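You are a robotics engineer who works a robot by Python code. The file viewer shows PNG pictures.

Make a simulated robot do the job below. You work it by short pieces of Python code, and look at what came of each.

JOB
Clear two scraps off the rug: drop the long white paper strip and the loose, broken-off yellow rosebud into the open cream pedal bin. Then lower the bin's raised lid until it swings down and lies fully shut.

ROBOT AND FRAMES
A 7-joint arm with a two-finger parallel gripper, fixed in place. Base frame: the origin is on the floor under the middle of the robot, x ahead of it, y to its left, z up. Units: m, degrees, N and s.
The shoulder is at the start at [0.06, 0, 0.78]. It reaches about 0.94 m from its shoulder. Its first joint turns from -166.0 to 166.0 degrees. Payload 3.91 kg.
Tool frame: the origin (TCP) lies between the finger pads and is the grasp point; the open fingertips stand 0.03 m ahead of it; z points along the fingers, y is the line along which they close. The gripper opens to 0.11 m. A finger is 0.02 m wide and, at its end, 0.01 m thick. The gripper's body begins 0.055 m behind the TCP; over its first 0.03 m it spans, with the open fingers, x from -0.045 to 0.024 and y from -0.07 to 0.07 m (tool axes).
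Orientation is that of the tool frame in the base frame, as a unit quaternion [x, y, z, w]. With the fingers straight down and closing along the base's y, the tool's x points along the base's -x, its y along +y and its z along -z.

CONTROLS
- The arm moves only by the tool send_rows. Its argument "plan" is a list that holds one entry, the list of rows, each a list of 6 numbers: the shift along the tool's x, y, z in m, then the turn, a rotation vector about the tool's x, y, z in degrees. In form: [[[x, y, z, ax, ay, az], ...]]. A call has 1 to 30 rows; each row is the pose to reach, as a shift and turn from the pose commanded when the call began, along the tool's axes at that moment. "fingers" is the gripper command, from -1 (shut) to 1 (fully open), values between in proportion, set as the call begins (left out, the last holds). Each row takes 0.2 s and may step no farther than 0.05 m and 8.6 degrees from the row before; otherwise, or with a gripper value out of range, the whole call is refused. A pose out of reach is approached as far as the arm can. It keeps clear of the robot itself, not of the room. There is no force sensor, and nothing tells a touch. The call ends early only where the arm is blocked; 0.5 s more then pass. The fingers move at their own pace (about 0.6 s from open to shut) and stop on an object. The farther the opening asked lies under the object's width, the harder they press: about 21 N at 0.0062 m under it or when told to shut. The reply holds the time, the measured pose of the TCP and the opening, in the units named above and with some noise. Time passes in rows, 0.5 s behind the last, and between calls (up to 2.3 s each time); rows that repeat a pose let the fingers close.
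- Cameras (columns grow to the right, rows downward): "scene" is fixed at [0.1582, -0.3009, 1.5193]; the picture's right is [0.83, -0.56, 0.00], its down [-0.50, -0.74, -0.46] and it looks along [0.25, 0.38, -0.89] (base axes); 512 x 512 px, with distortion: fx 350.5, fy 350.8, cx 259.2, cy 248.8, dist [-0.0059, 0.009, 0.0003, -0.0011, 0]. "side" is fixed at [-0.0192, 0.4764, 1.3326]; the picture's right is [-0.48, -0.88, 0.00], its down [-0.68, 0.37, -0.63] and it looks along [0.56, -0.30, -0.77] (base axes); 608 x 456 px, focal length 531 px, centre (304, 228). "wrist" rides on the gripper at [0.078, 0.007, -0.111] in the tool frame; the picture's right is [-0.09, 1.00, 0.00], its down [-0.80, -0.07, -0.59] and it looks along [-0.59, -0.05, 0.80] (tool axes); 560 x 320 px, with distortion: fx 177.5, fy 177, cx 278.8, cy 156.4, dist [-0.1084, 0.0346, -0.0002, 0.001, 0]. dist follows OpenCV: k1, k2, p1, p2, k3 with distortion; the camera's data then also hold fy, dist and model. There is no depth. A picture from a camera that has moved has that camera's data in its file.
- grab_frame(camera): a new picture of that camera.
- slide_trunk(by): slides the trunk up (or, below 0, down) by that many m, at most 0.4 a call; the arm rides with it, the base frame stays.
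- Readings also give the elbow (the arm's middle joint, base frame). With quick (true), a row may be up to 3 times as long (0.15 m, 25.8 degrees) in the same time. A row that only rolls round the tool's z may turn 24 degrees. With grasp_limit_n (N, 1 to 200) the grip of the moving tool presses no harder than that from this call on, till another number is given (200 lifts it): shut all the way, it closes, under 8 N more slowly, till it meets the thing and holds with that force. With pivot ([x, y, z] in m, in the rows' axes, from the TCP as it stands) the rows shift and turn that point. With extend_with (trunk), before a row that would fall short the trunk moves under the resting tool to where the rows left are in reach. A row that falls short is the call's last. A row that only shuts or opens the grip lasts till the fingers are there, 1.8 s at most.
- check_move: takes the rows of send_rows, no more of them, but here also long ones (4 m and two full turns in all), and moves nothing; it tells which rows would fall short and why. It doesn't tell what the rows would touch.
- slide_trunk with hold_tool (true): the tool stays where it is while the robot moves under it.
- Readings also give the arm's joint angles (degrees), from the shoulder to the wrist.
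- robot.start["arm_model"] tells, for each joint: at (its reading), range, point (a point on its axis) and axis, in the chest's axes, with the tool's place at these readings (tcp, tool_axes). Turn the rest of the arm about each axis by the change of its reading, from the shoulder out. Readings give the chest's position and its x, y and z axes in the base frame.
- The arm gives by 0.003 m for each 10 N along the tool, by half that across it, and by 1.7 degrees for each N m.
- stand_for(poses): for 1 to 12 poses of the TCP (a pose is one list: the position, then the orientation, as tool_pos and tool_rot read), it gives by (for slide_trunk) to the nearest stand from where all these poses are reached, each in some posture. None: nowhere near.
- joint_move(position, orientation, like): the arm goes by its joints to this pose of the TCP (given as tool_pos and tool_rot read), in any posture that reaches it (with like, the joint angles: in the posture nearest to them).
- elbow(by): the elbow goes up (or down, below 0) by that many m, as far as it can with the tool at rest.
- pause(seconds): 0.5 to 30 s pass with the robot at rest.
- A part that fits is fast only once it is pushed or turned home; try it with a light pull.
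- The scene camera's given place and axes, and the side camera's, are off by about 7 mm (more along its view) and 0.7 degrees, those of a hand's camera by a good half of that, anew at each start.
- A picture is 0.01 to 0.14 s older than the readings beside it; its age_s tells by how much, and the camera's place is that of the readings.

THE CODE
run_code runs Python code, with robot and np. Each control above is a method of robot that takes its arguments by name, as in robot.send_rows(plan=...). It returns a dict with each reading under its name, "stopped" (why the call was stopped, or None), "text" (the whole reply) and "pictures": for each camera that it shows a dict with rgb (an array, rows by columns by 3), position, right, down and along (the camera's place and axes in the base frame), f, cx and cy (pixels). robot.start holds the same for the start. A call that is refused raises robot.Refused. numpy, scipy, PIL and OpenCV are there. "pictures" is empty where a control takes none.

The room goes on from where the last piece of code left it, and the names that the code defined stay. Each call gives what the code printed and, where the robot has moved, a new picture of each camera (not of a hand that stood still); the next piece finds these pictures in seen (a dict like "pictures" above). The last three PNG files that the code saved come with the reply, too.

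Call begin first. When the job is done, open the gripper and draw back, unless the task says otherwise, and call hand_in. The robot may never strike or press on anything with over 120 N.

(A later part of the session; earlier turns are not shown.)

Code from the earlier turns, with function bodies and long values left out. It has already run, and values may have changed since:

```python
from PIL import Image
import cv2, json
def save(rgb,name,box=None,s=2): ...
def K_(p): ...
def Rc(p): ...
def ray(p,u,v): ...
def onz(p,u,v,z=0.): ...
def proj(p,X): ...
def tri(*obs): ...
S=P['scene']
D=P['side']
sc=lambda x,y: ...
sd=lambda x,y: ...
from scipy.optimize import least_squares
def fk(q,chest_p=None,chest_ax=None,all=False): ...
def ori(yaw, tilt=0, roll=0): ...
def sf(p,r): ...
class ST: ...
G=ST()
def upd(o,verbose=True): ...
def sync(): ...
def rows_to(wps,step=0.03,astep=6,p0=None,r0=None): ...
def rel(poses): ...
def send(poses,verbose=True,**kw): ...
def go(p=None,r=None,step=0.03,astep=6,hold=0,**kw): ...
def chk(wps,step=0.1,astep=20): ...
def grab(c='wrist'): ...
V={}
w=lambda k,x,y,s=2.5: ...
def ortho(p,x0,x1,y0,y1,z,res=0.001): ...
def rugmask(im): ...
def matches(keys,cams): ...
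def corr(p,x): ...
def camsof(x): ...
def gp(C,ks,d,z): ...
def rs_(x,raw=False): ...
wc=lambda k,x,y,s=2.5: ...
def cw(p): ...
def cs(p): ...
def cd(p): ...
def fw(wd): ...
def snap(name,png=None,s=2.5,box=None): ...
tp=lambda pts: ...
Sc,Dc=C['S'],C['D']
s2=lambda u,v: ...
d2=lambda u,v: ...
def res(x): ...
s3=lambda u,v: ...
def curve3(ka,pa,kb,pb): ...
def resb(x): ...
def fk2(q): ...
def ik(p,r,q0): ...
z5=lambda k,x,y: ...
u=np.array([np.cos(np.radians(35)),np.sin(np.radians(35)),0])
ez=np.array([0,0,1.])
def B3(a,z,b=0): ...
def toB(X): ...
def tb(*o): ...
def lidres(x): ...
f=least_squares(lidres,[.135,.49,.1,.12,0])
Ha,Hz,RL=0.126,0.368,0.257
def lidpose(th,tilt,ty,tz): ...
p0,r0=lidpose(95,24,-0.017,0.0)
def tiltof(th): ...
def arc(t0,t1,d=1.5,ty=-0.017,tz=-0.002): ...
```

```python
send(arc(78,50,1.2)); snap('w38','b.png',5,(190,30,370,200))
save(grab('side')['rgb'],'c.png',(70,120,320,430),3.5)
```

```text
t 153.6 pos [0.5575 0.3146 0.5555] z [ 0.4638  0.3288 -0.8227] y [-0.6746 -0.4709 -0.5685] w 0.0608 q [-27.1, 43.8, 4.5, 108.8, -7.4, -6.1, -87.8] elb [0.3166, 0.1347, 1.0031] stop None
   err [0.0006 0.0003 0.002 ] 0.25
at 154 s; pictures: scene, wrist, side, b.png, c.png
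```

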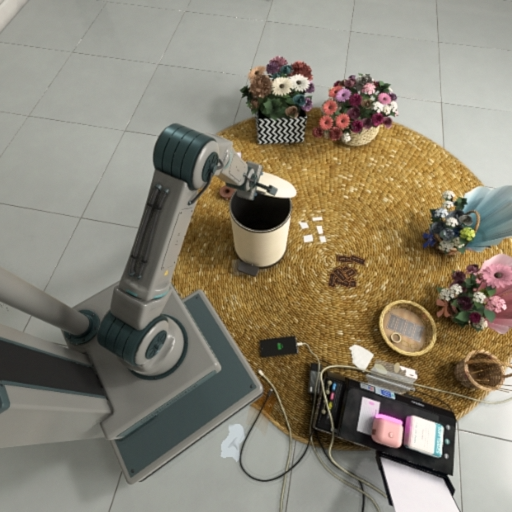

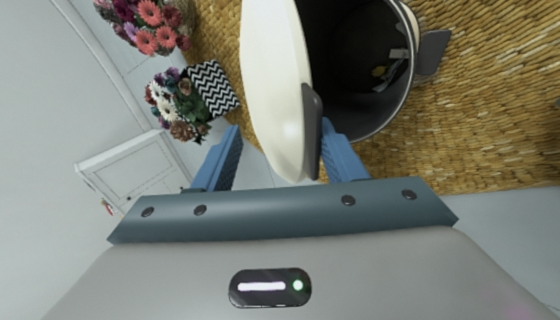

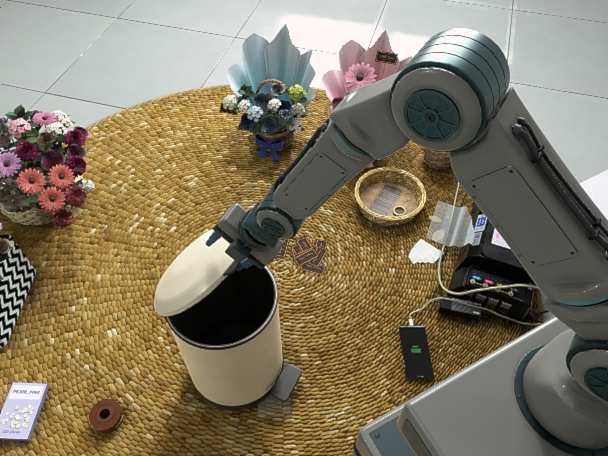

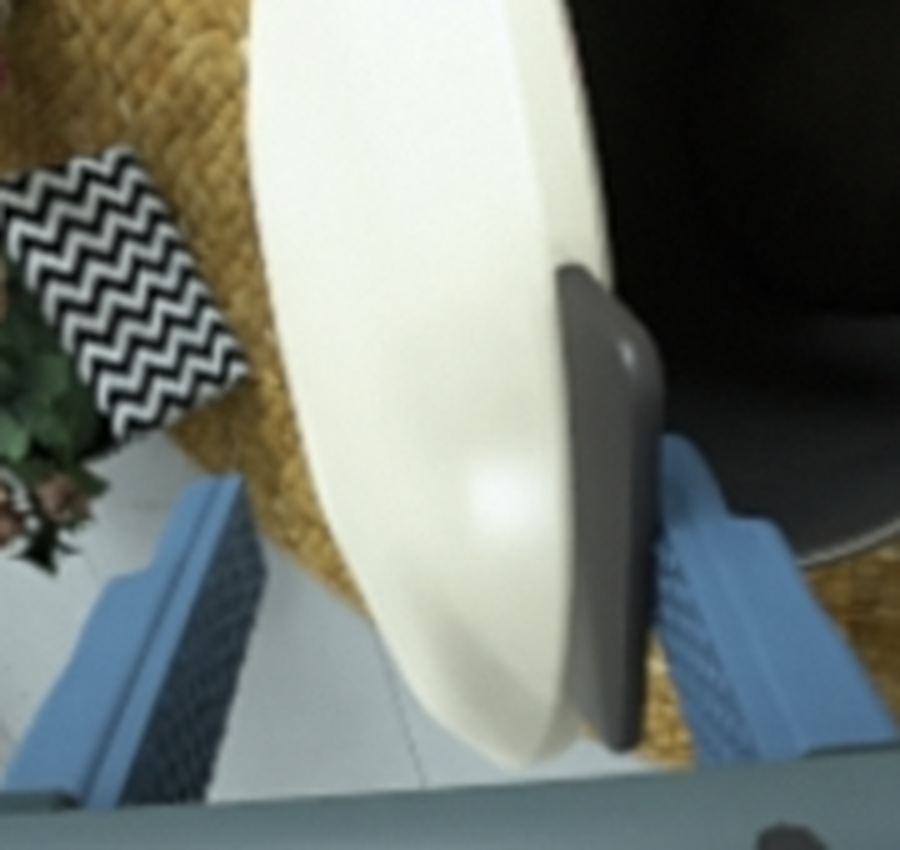

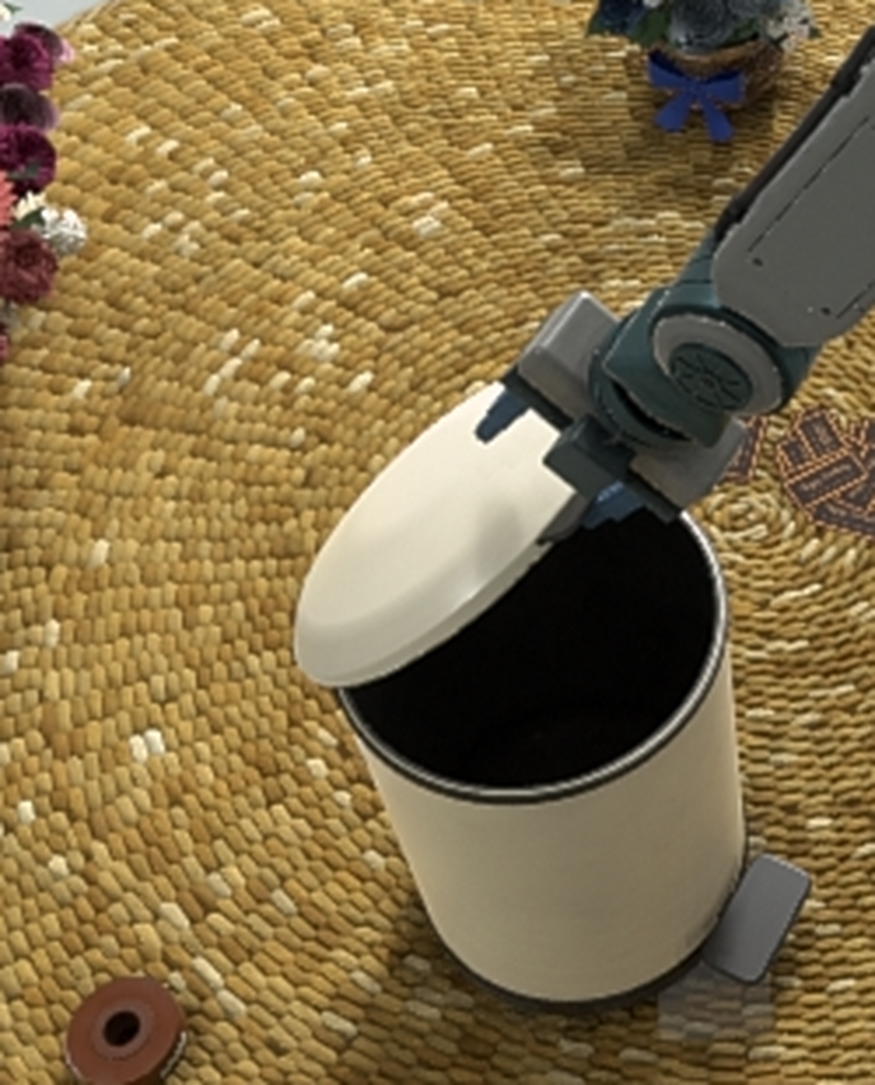

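```python
path=[lidpose(th,tl,0.026,-0.002) for th,tl in zip(np.linspace(39,10,26),np.linspace(36,65,26))]
print(toB(G.p),toB(path[0][0]),toB(path[-1][0]),chk(path[::5]+[(path[-1][0]-0.07*u,path[-1][1])]))
send(path); snap('w39','b.png',5,(190,30,370,200))
save(grab('side')['rgb'],'c.png',(120,190,360,430),4)
```

```text
[-0.052  -0.      0.5535] [-0.0515  0.      0.5434] [-0.1143 -0.      0.4353] every row is in reach
t 160.1 pos [0.5039 0.2787 0.4356] z [ 0.7411  0.5181 -0.427 ] y [-0.3509 -0.2434 -0.9042] w 0.0608 q [-28.2, 67.9, 1.3, 121.0, -5.8, -72.4, -91.4] elb [0.3817, 0.1763, 0.8651] stop None
   err [-0.0019  0.0001  0.0003] 0.3
at 161 s; pictures: scene, wrist, side, b.png, c.png
```

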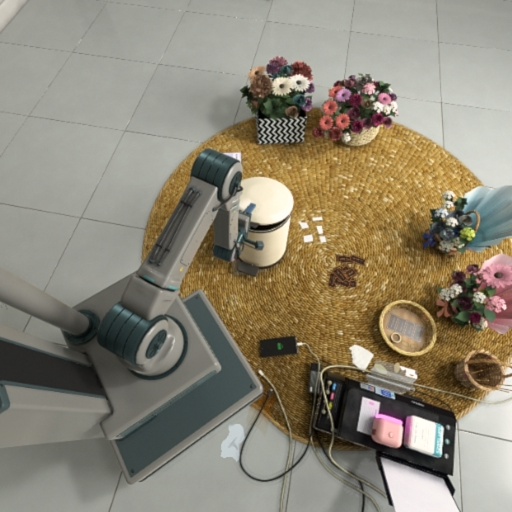

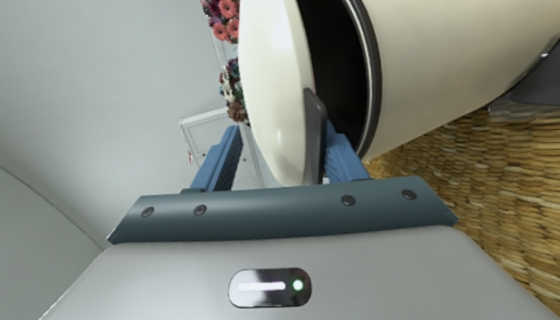

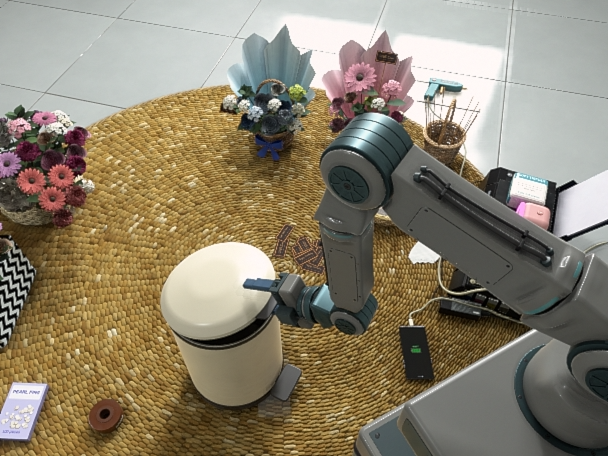

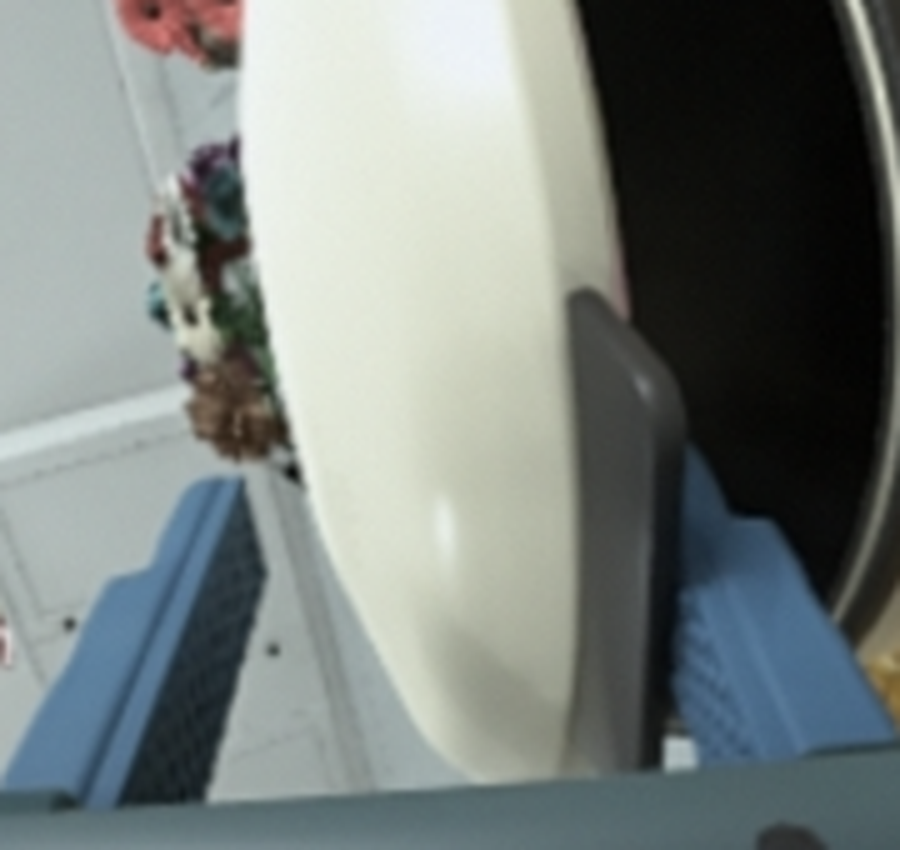

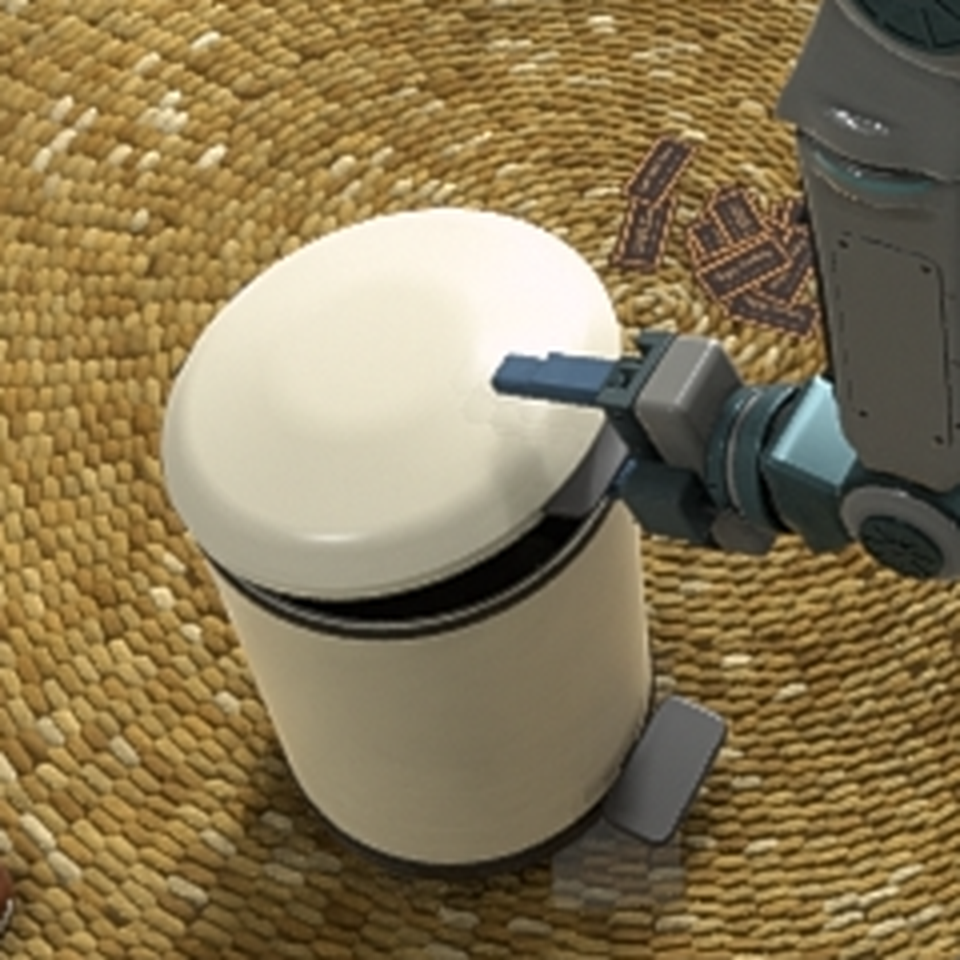

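```python
go(G.p-0.022*u-0.008*ez,step=0.003)
go(G.p-0.04*u,step=0.004)
o=robot.pause(seconds=2); snap('w40','b.png')
save(grab('side')['rgb'],'c.png',(120,190,360,430),4)
save(grab('scene')['rgb'],'a.png',(200,160,320,290),7)
```

```text
t 162.7 pos [0.4859 0.2656 0.429 ] z [ 0.7399  0.5182 -0.4291] y [-0.3528 -0.2442 -0.9033] w 0.0611 q [-28.2, 69.3, 1.0, 123.7, -5.9, -76.5, -91.6] elb [0.3874, 0.1771, 0.8525] stop None
   err [-0.0019 -0.0004  0.0017] 0.43
t 165.0 pos [0.4548 0.2432 0.4279] z [ 0.7399  0.5182 -0.4291] y [-0.3528 -0.2442 -0.9033] w 0.0604 q [-28.0, 70.5, 0.2, 129.2, -6.5, -83.2, -91.8] elb [0.3856, 0.1757, 0.8445] stop None
   err [-0.0003  0.0002  0.0006] 0.43
at 168 s; pictures: scene, wrist, side, b.png, c.png, a.png
```

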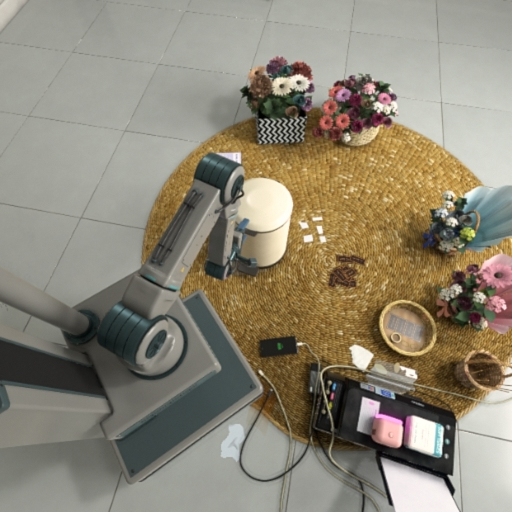

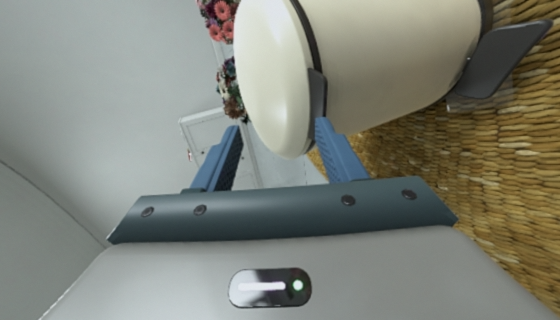

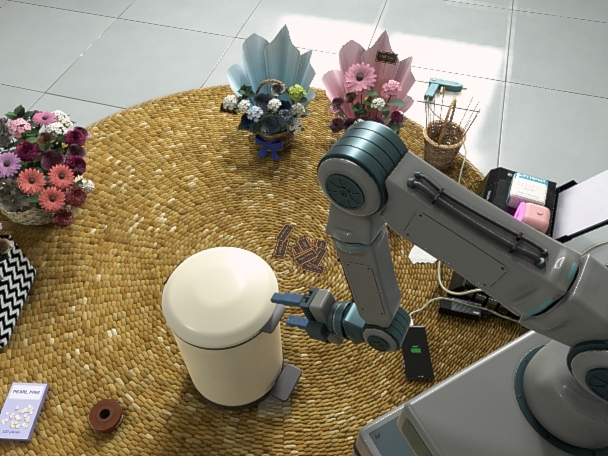

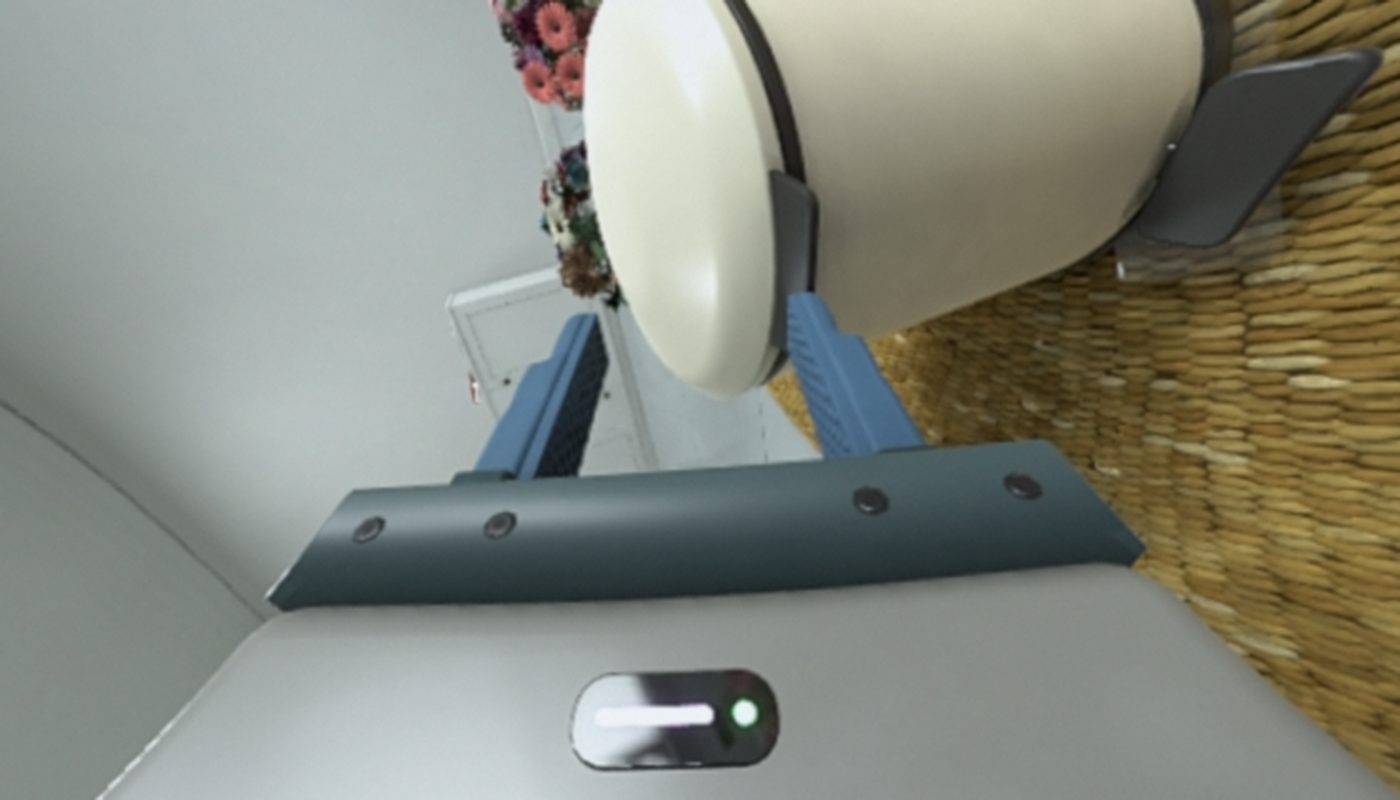

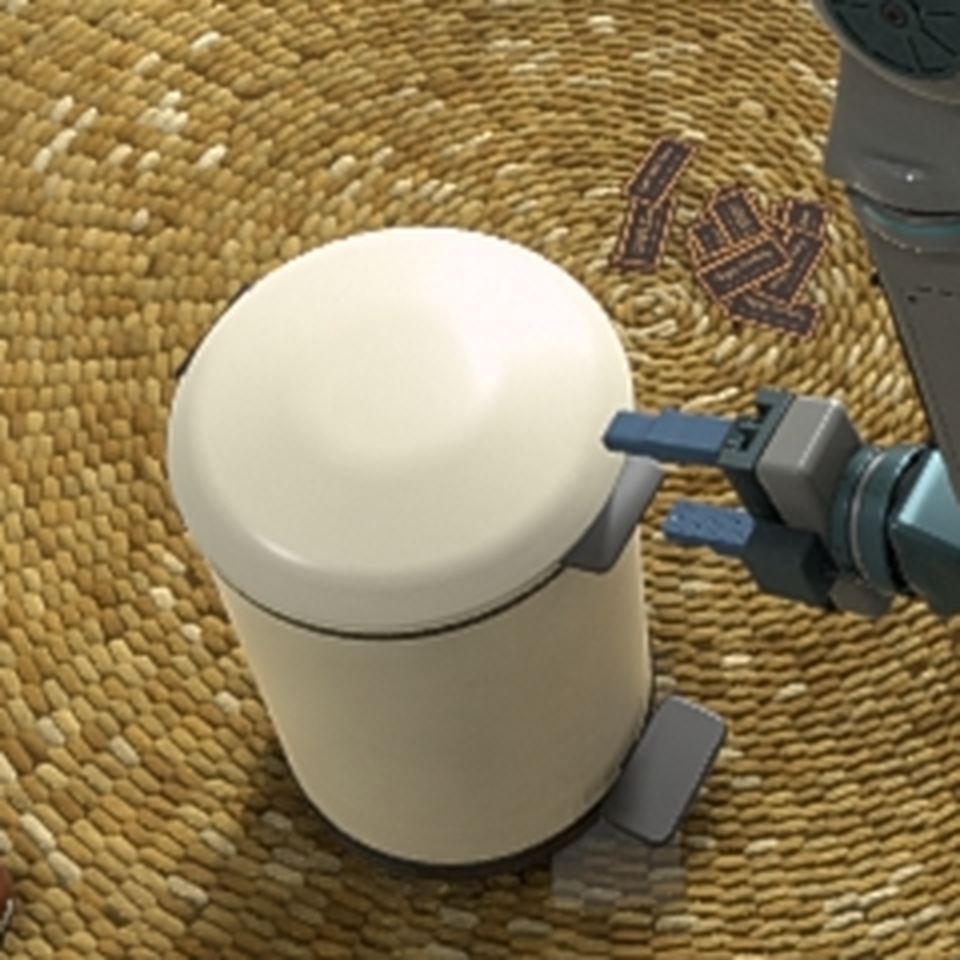

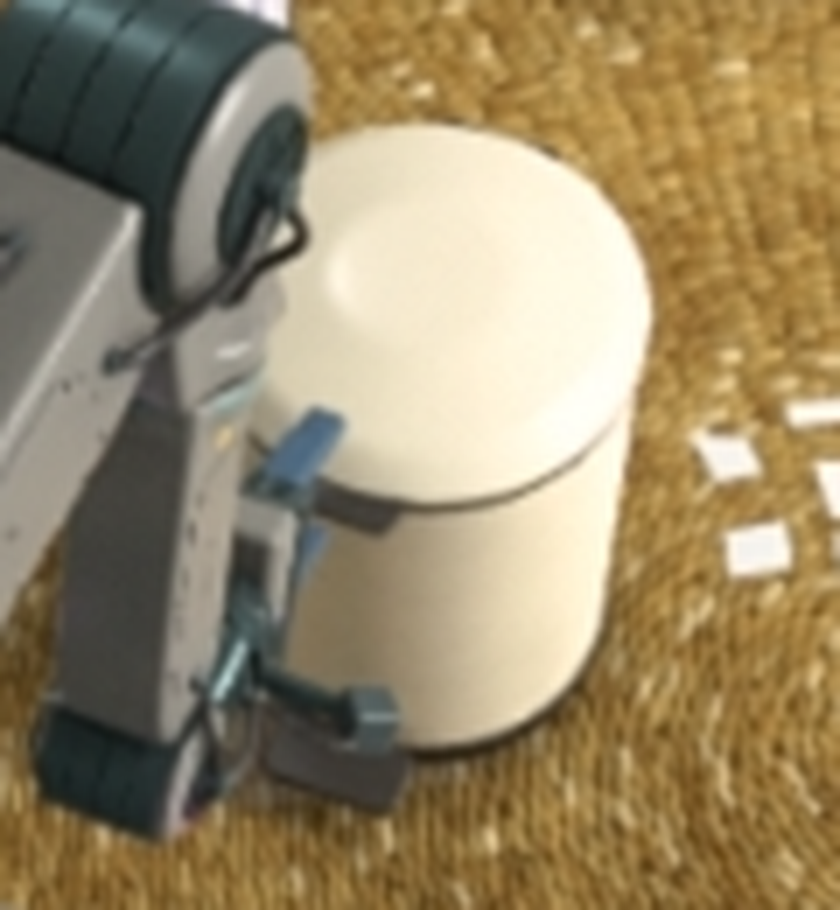

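```python
save(V['w40']['rgb'],'b.png',(260,0,350,165),6)
d4=lambda x,y:(Dc,120+x/4-.5,190+y/4-.5); s4=lambda x,y:(Sc,200+x/7-.5,160+y/7-.5)
print('tab R',tb(wc('w40',814,197),d4(662,470),s4(383,533)))
go(G.p-0.02*u+0.12*ez,ori(35,50,-90),step=0.02,astep=3)
wps=[([0.36,0.2,0.70],ori(30,20,-60)),([0.26,0.18,0.82],ori(21,0,0))]
print(chk(wps))
send(rows_to(wps,0.025,6),fingers=1,grasp_limit_n=200)
robot.pause(seconds=2)
s1=grab('scene')['rgb'];d1=grab('side')['rgb']
Image.fromarray(np.hstack([S['rgb'],s1]).astype(np.uint8)).resize((1792,896),Image.LANCZOS).save('a.png')
def dif(a,b): return np.clip(np.abs(cv2.GaussianBlur(a.astype(np.float32),(0,0),1)-cv2.GaussianBlur(b.astype(np.float32),(0,0),1))*3,0,255).astype(np.uint8)
Image.fromarray(np.hstack([dif(S['rgb'],s1),np.pad(dif(D['rgb'],d1),((0,56),(0,0),(0,0)))])).resize((1680,768)).save('c.png')
```

```text
tab R (array([-0.1409, -0.0317,  0.3602]), [0.0037, 0.0033, 0.0033])
t 169.4 pos [0.4376 0.2316 0.5479] z [ 0.6268  0.4388 -0.6439] y [-0.5268 -0.3702 -0.7651] w 0.0604 q [-27.4, 40.2, 0.8, 142.0, -7.1, -51.1, -90.0] elb [0.3032, 0.1253, 1.0202] stop None
   err [-0.0011  0.      0.0006] 0.1
every row is in reach
t 174.8 pos [0.2608 0.1789 0.8213] z [-0.0016 -0.0023 -1.    ] y [-0.3654  0.9309 -0.0016] w 0.11 q [-75.9, -15.2, -30.9, 128.4, -7.5, 65.8, 27.6] elb [0.0609, -0.0718, 1.1296] stop None
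   err [ 0.0008 -0.0011  0.0013] 0.46
at 177 s; pictures: scene, wrist, side, b.png, a.png, c.png
```

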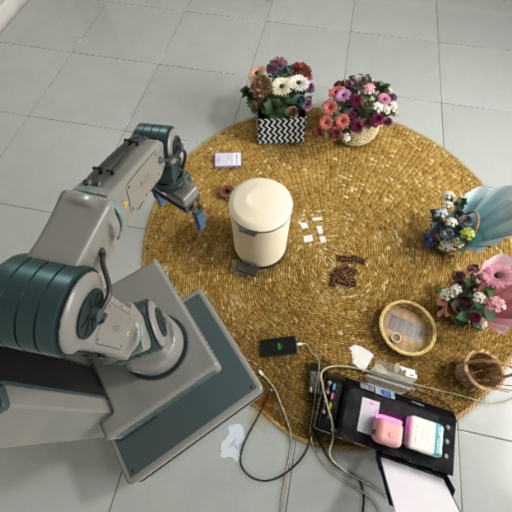

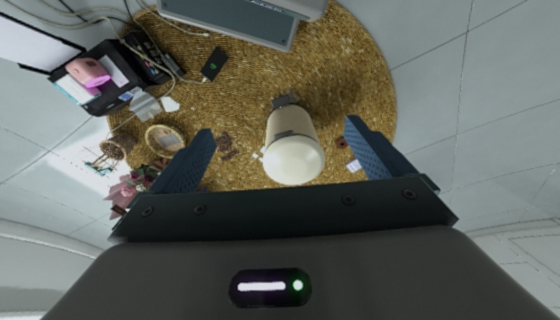

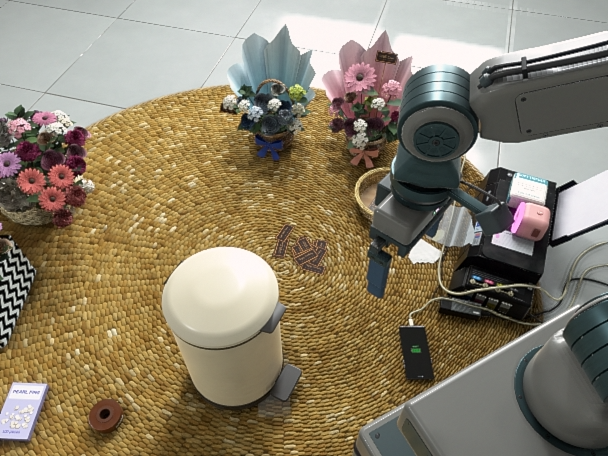

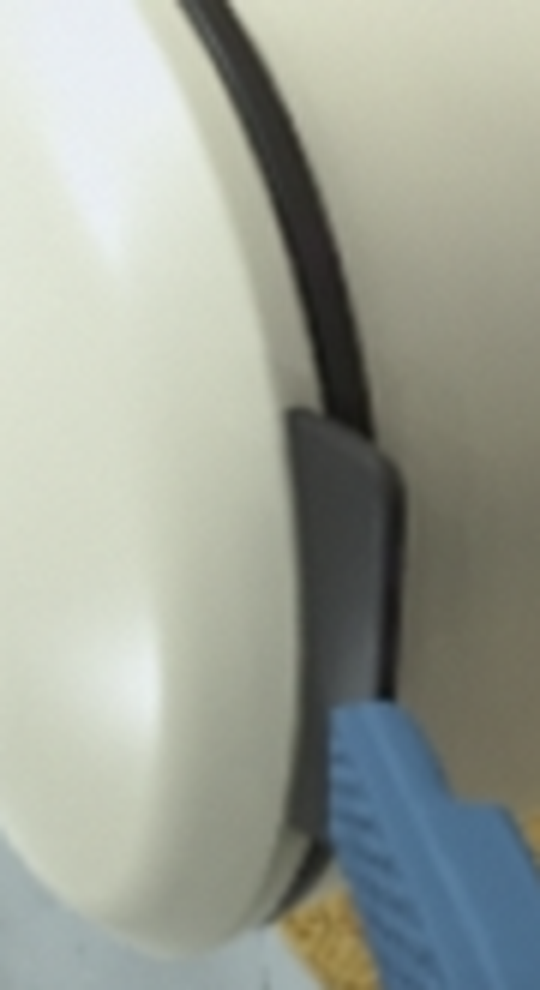

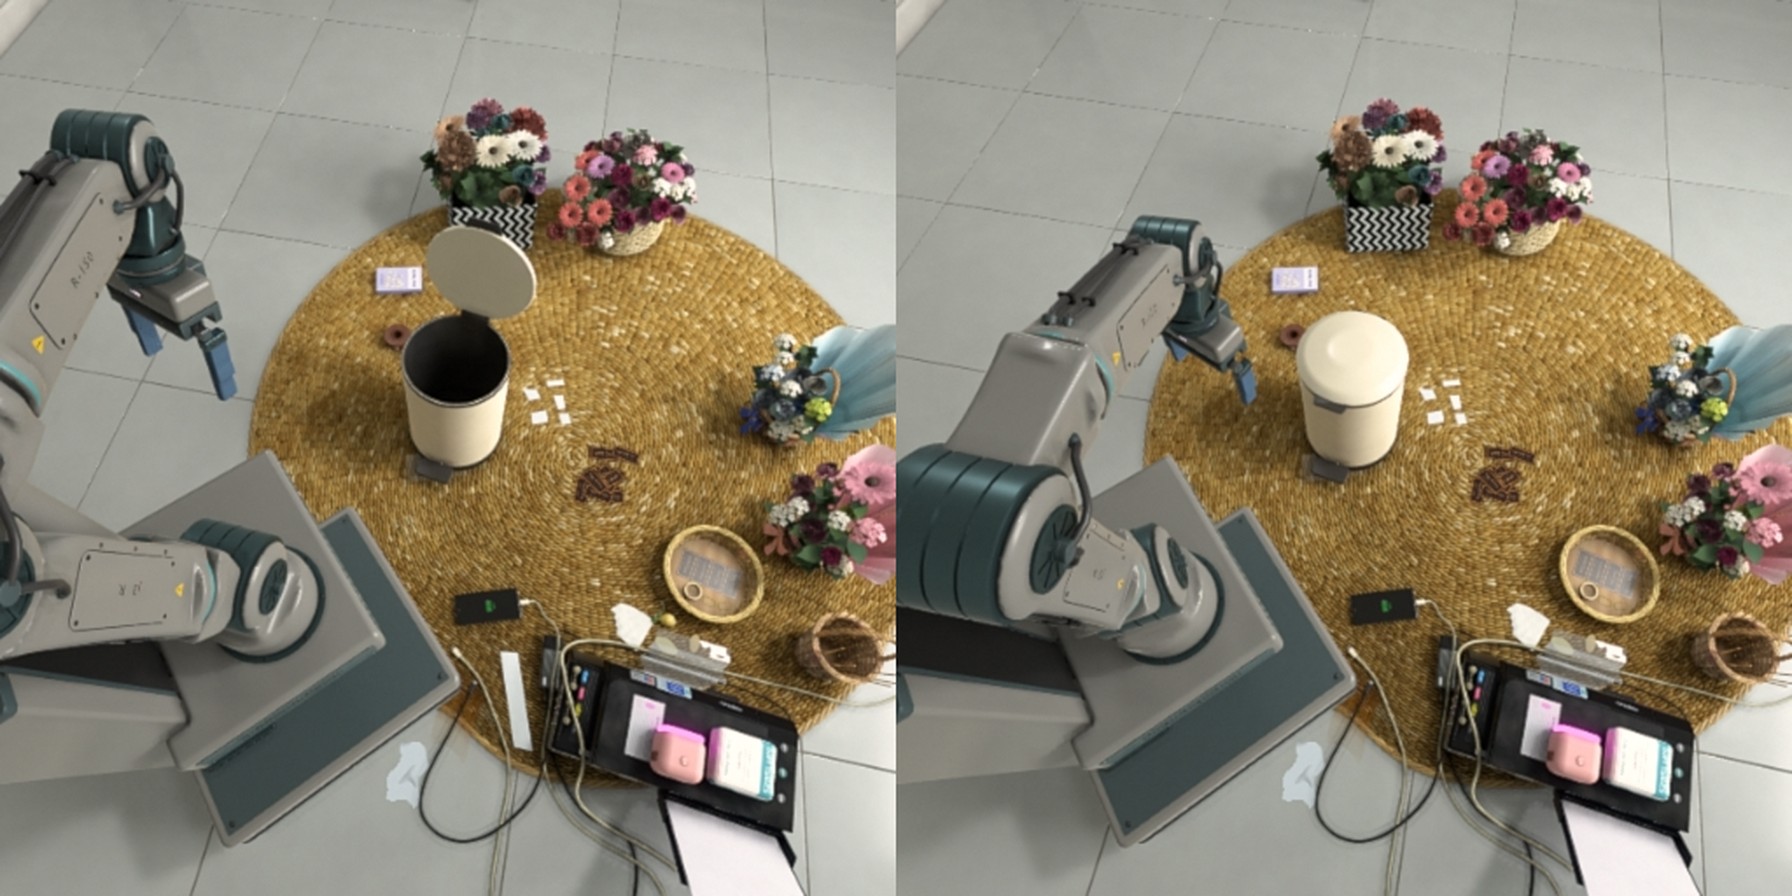

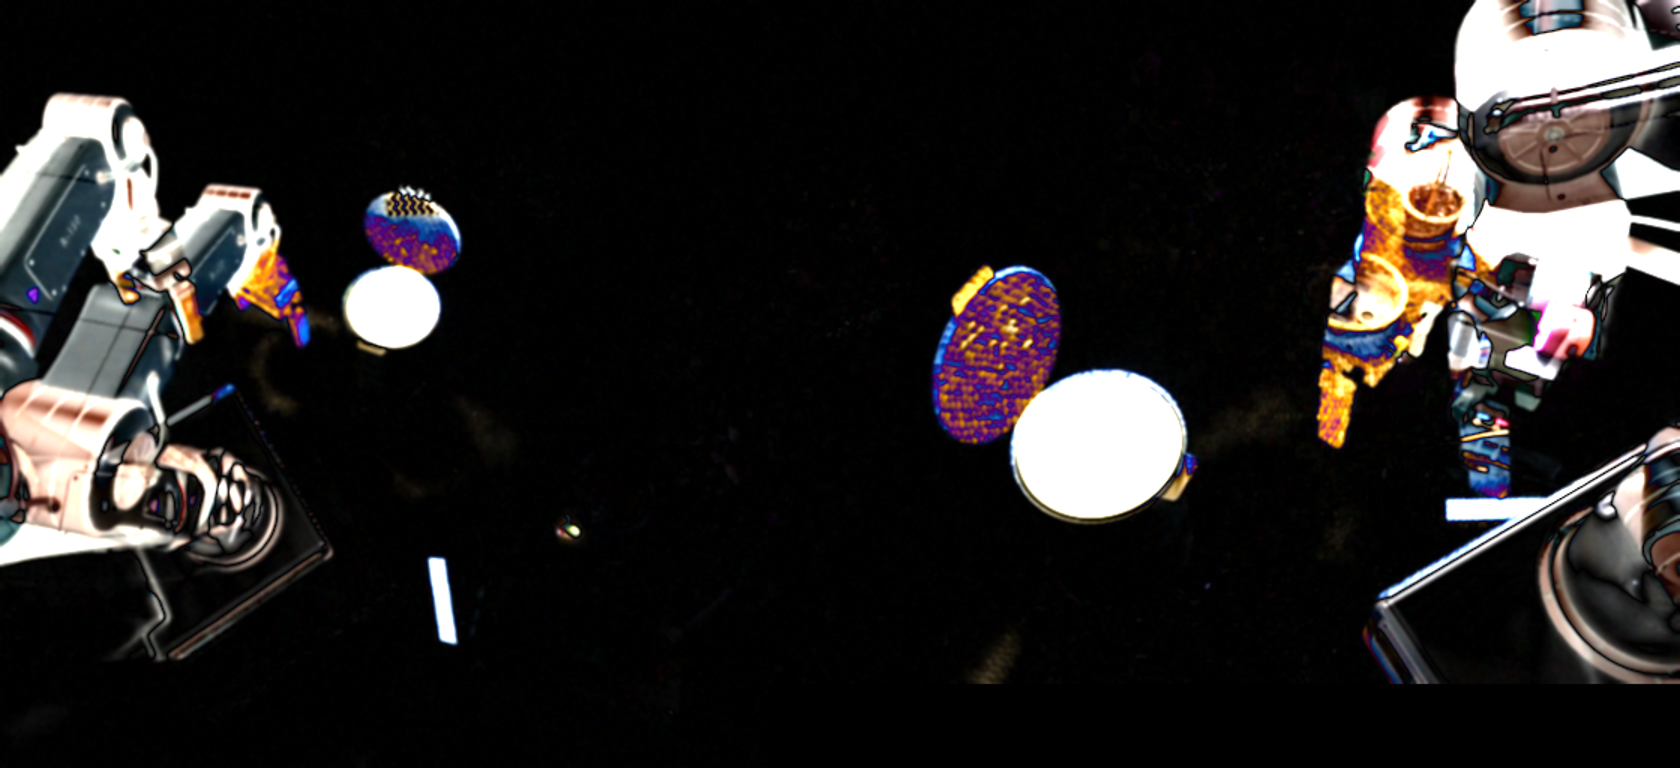

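Request:
hand_in()

```text
Handed in.
```

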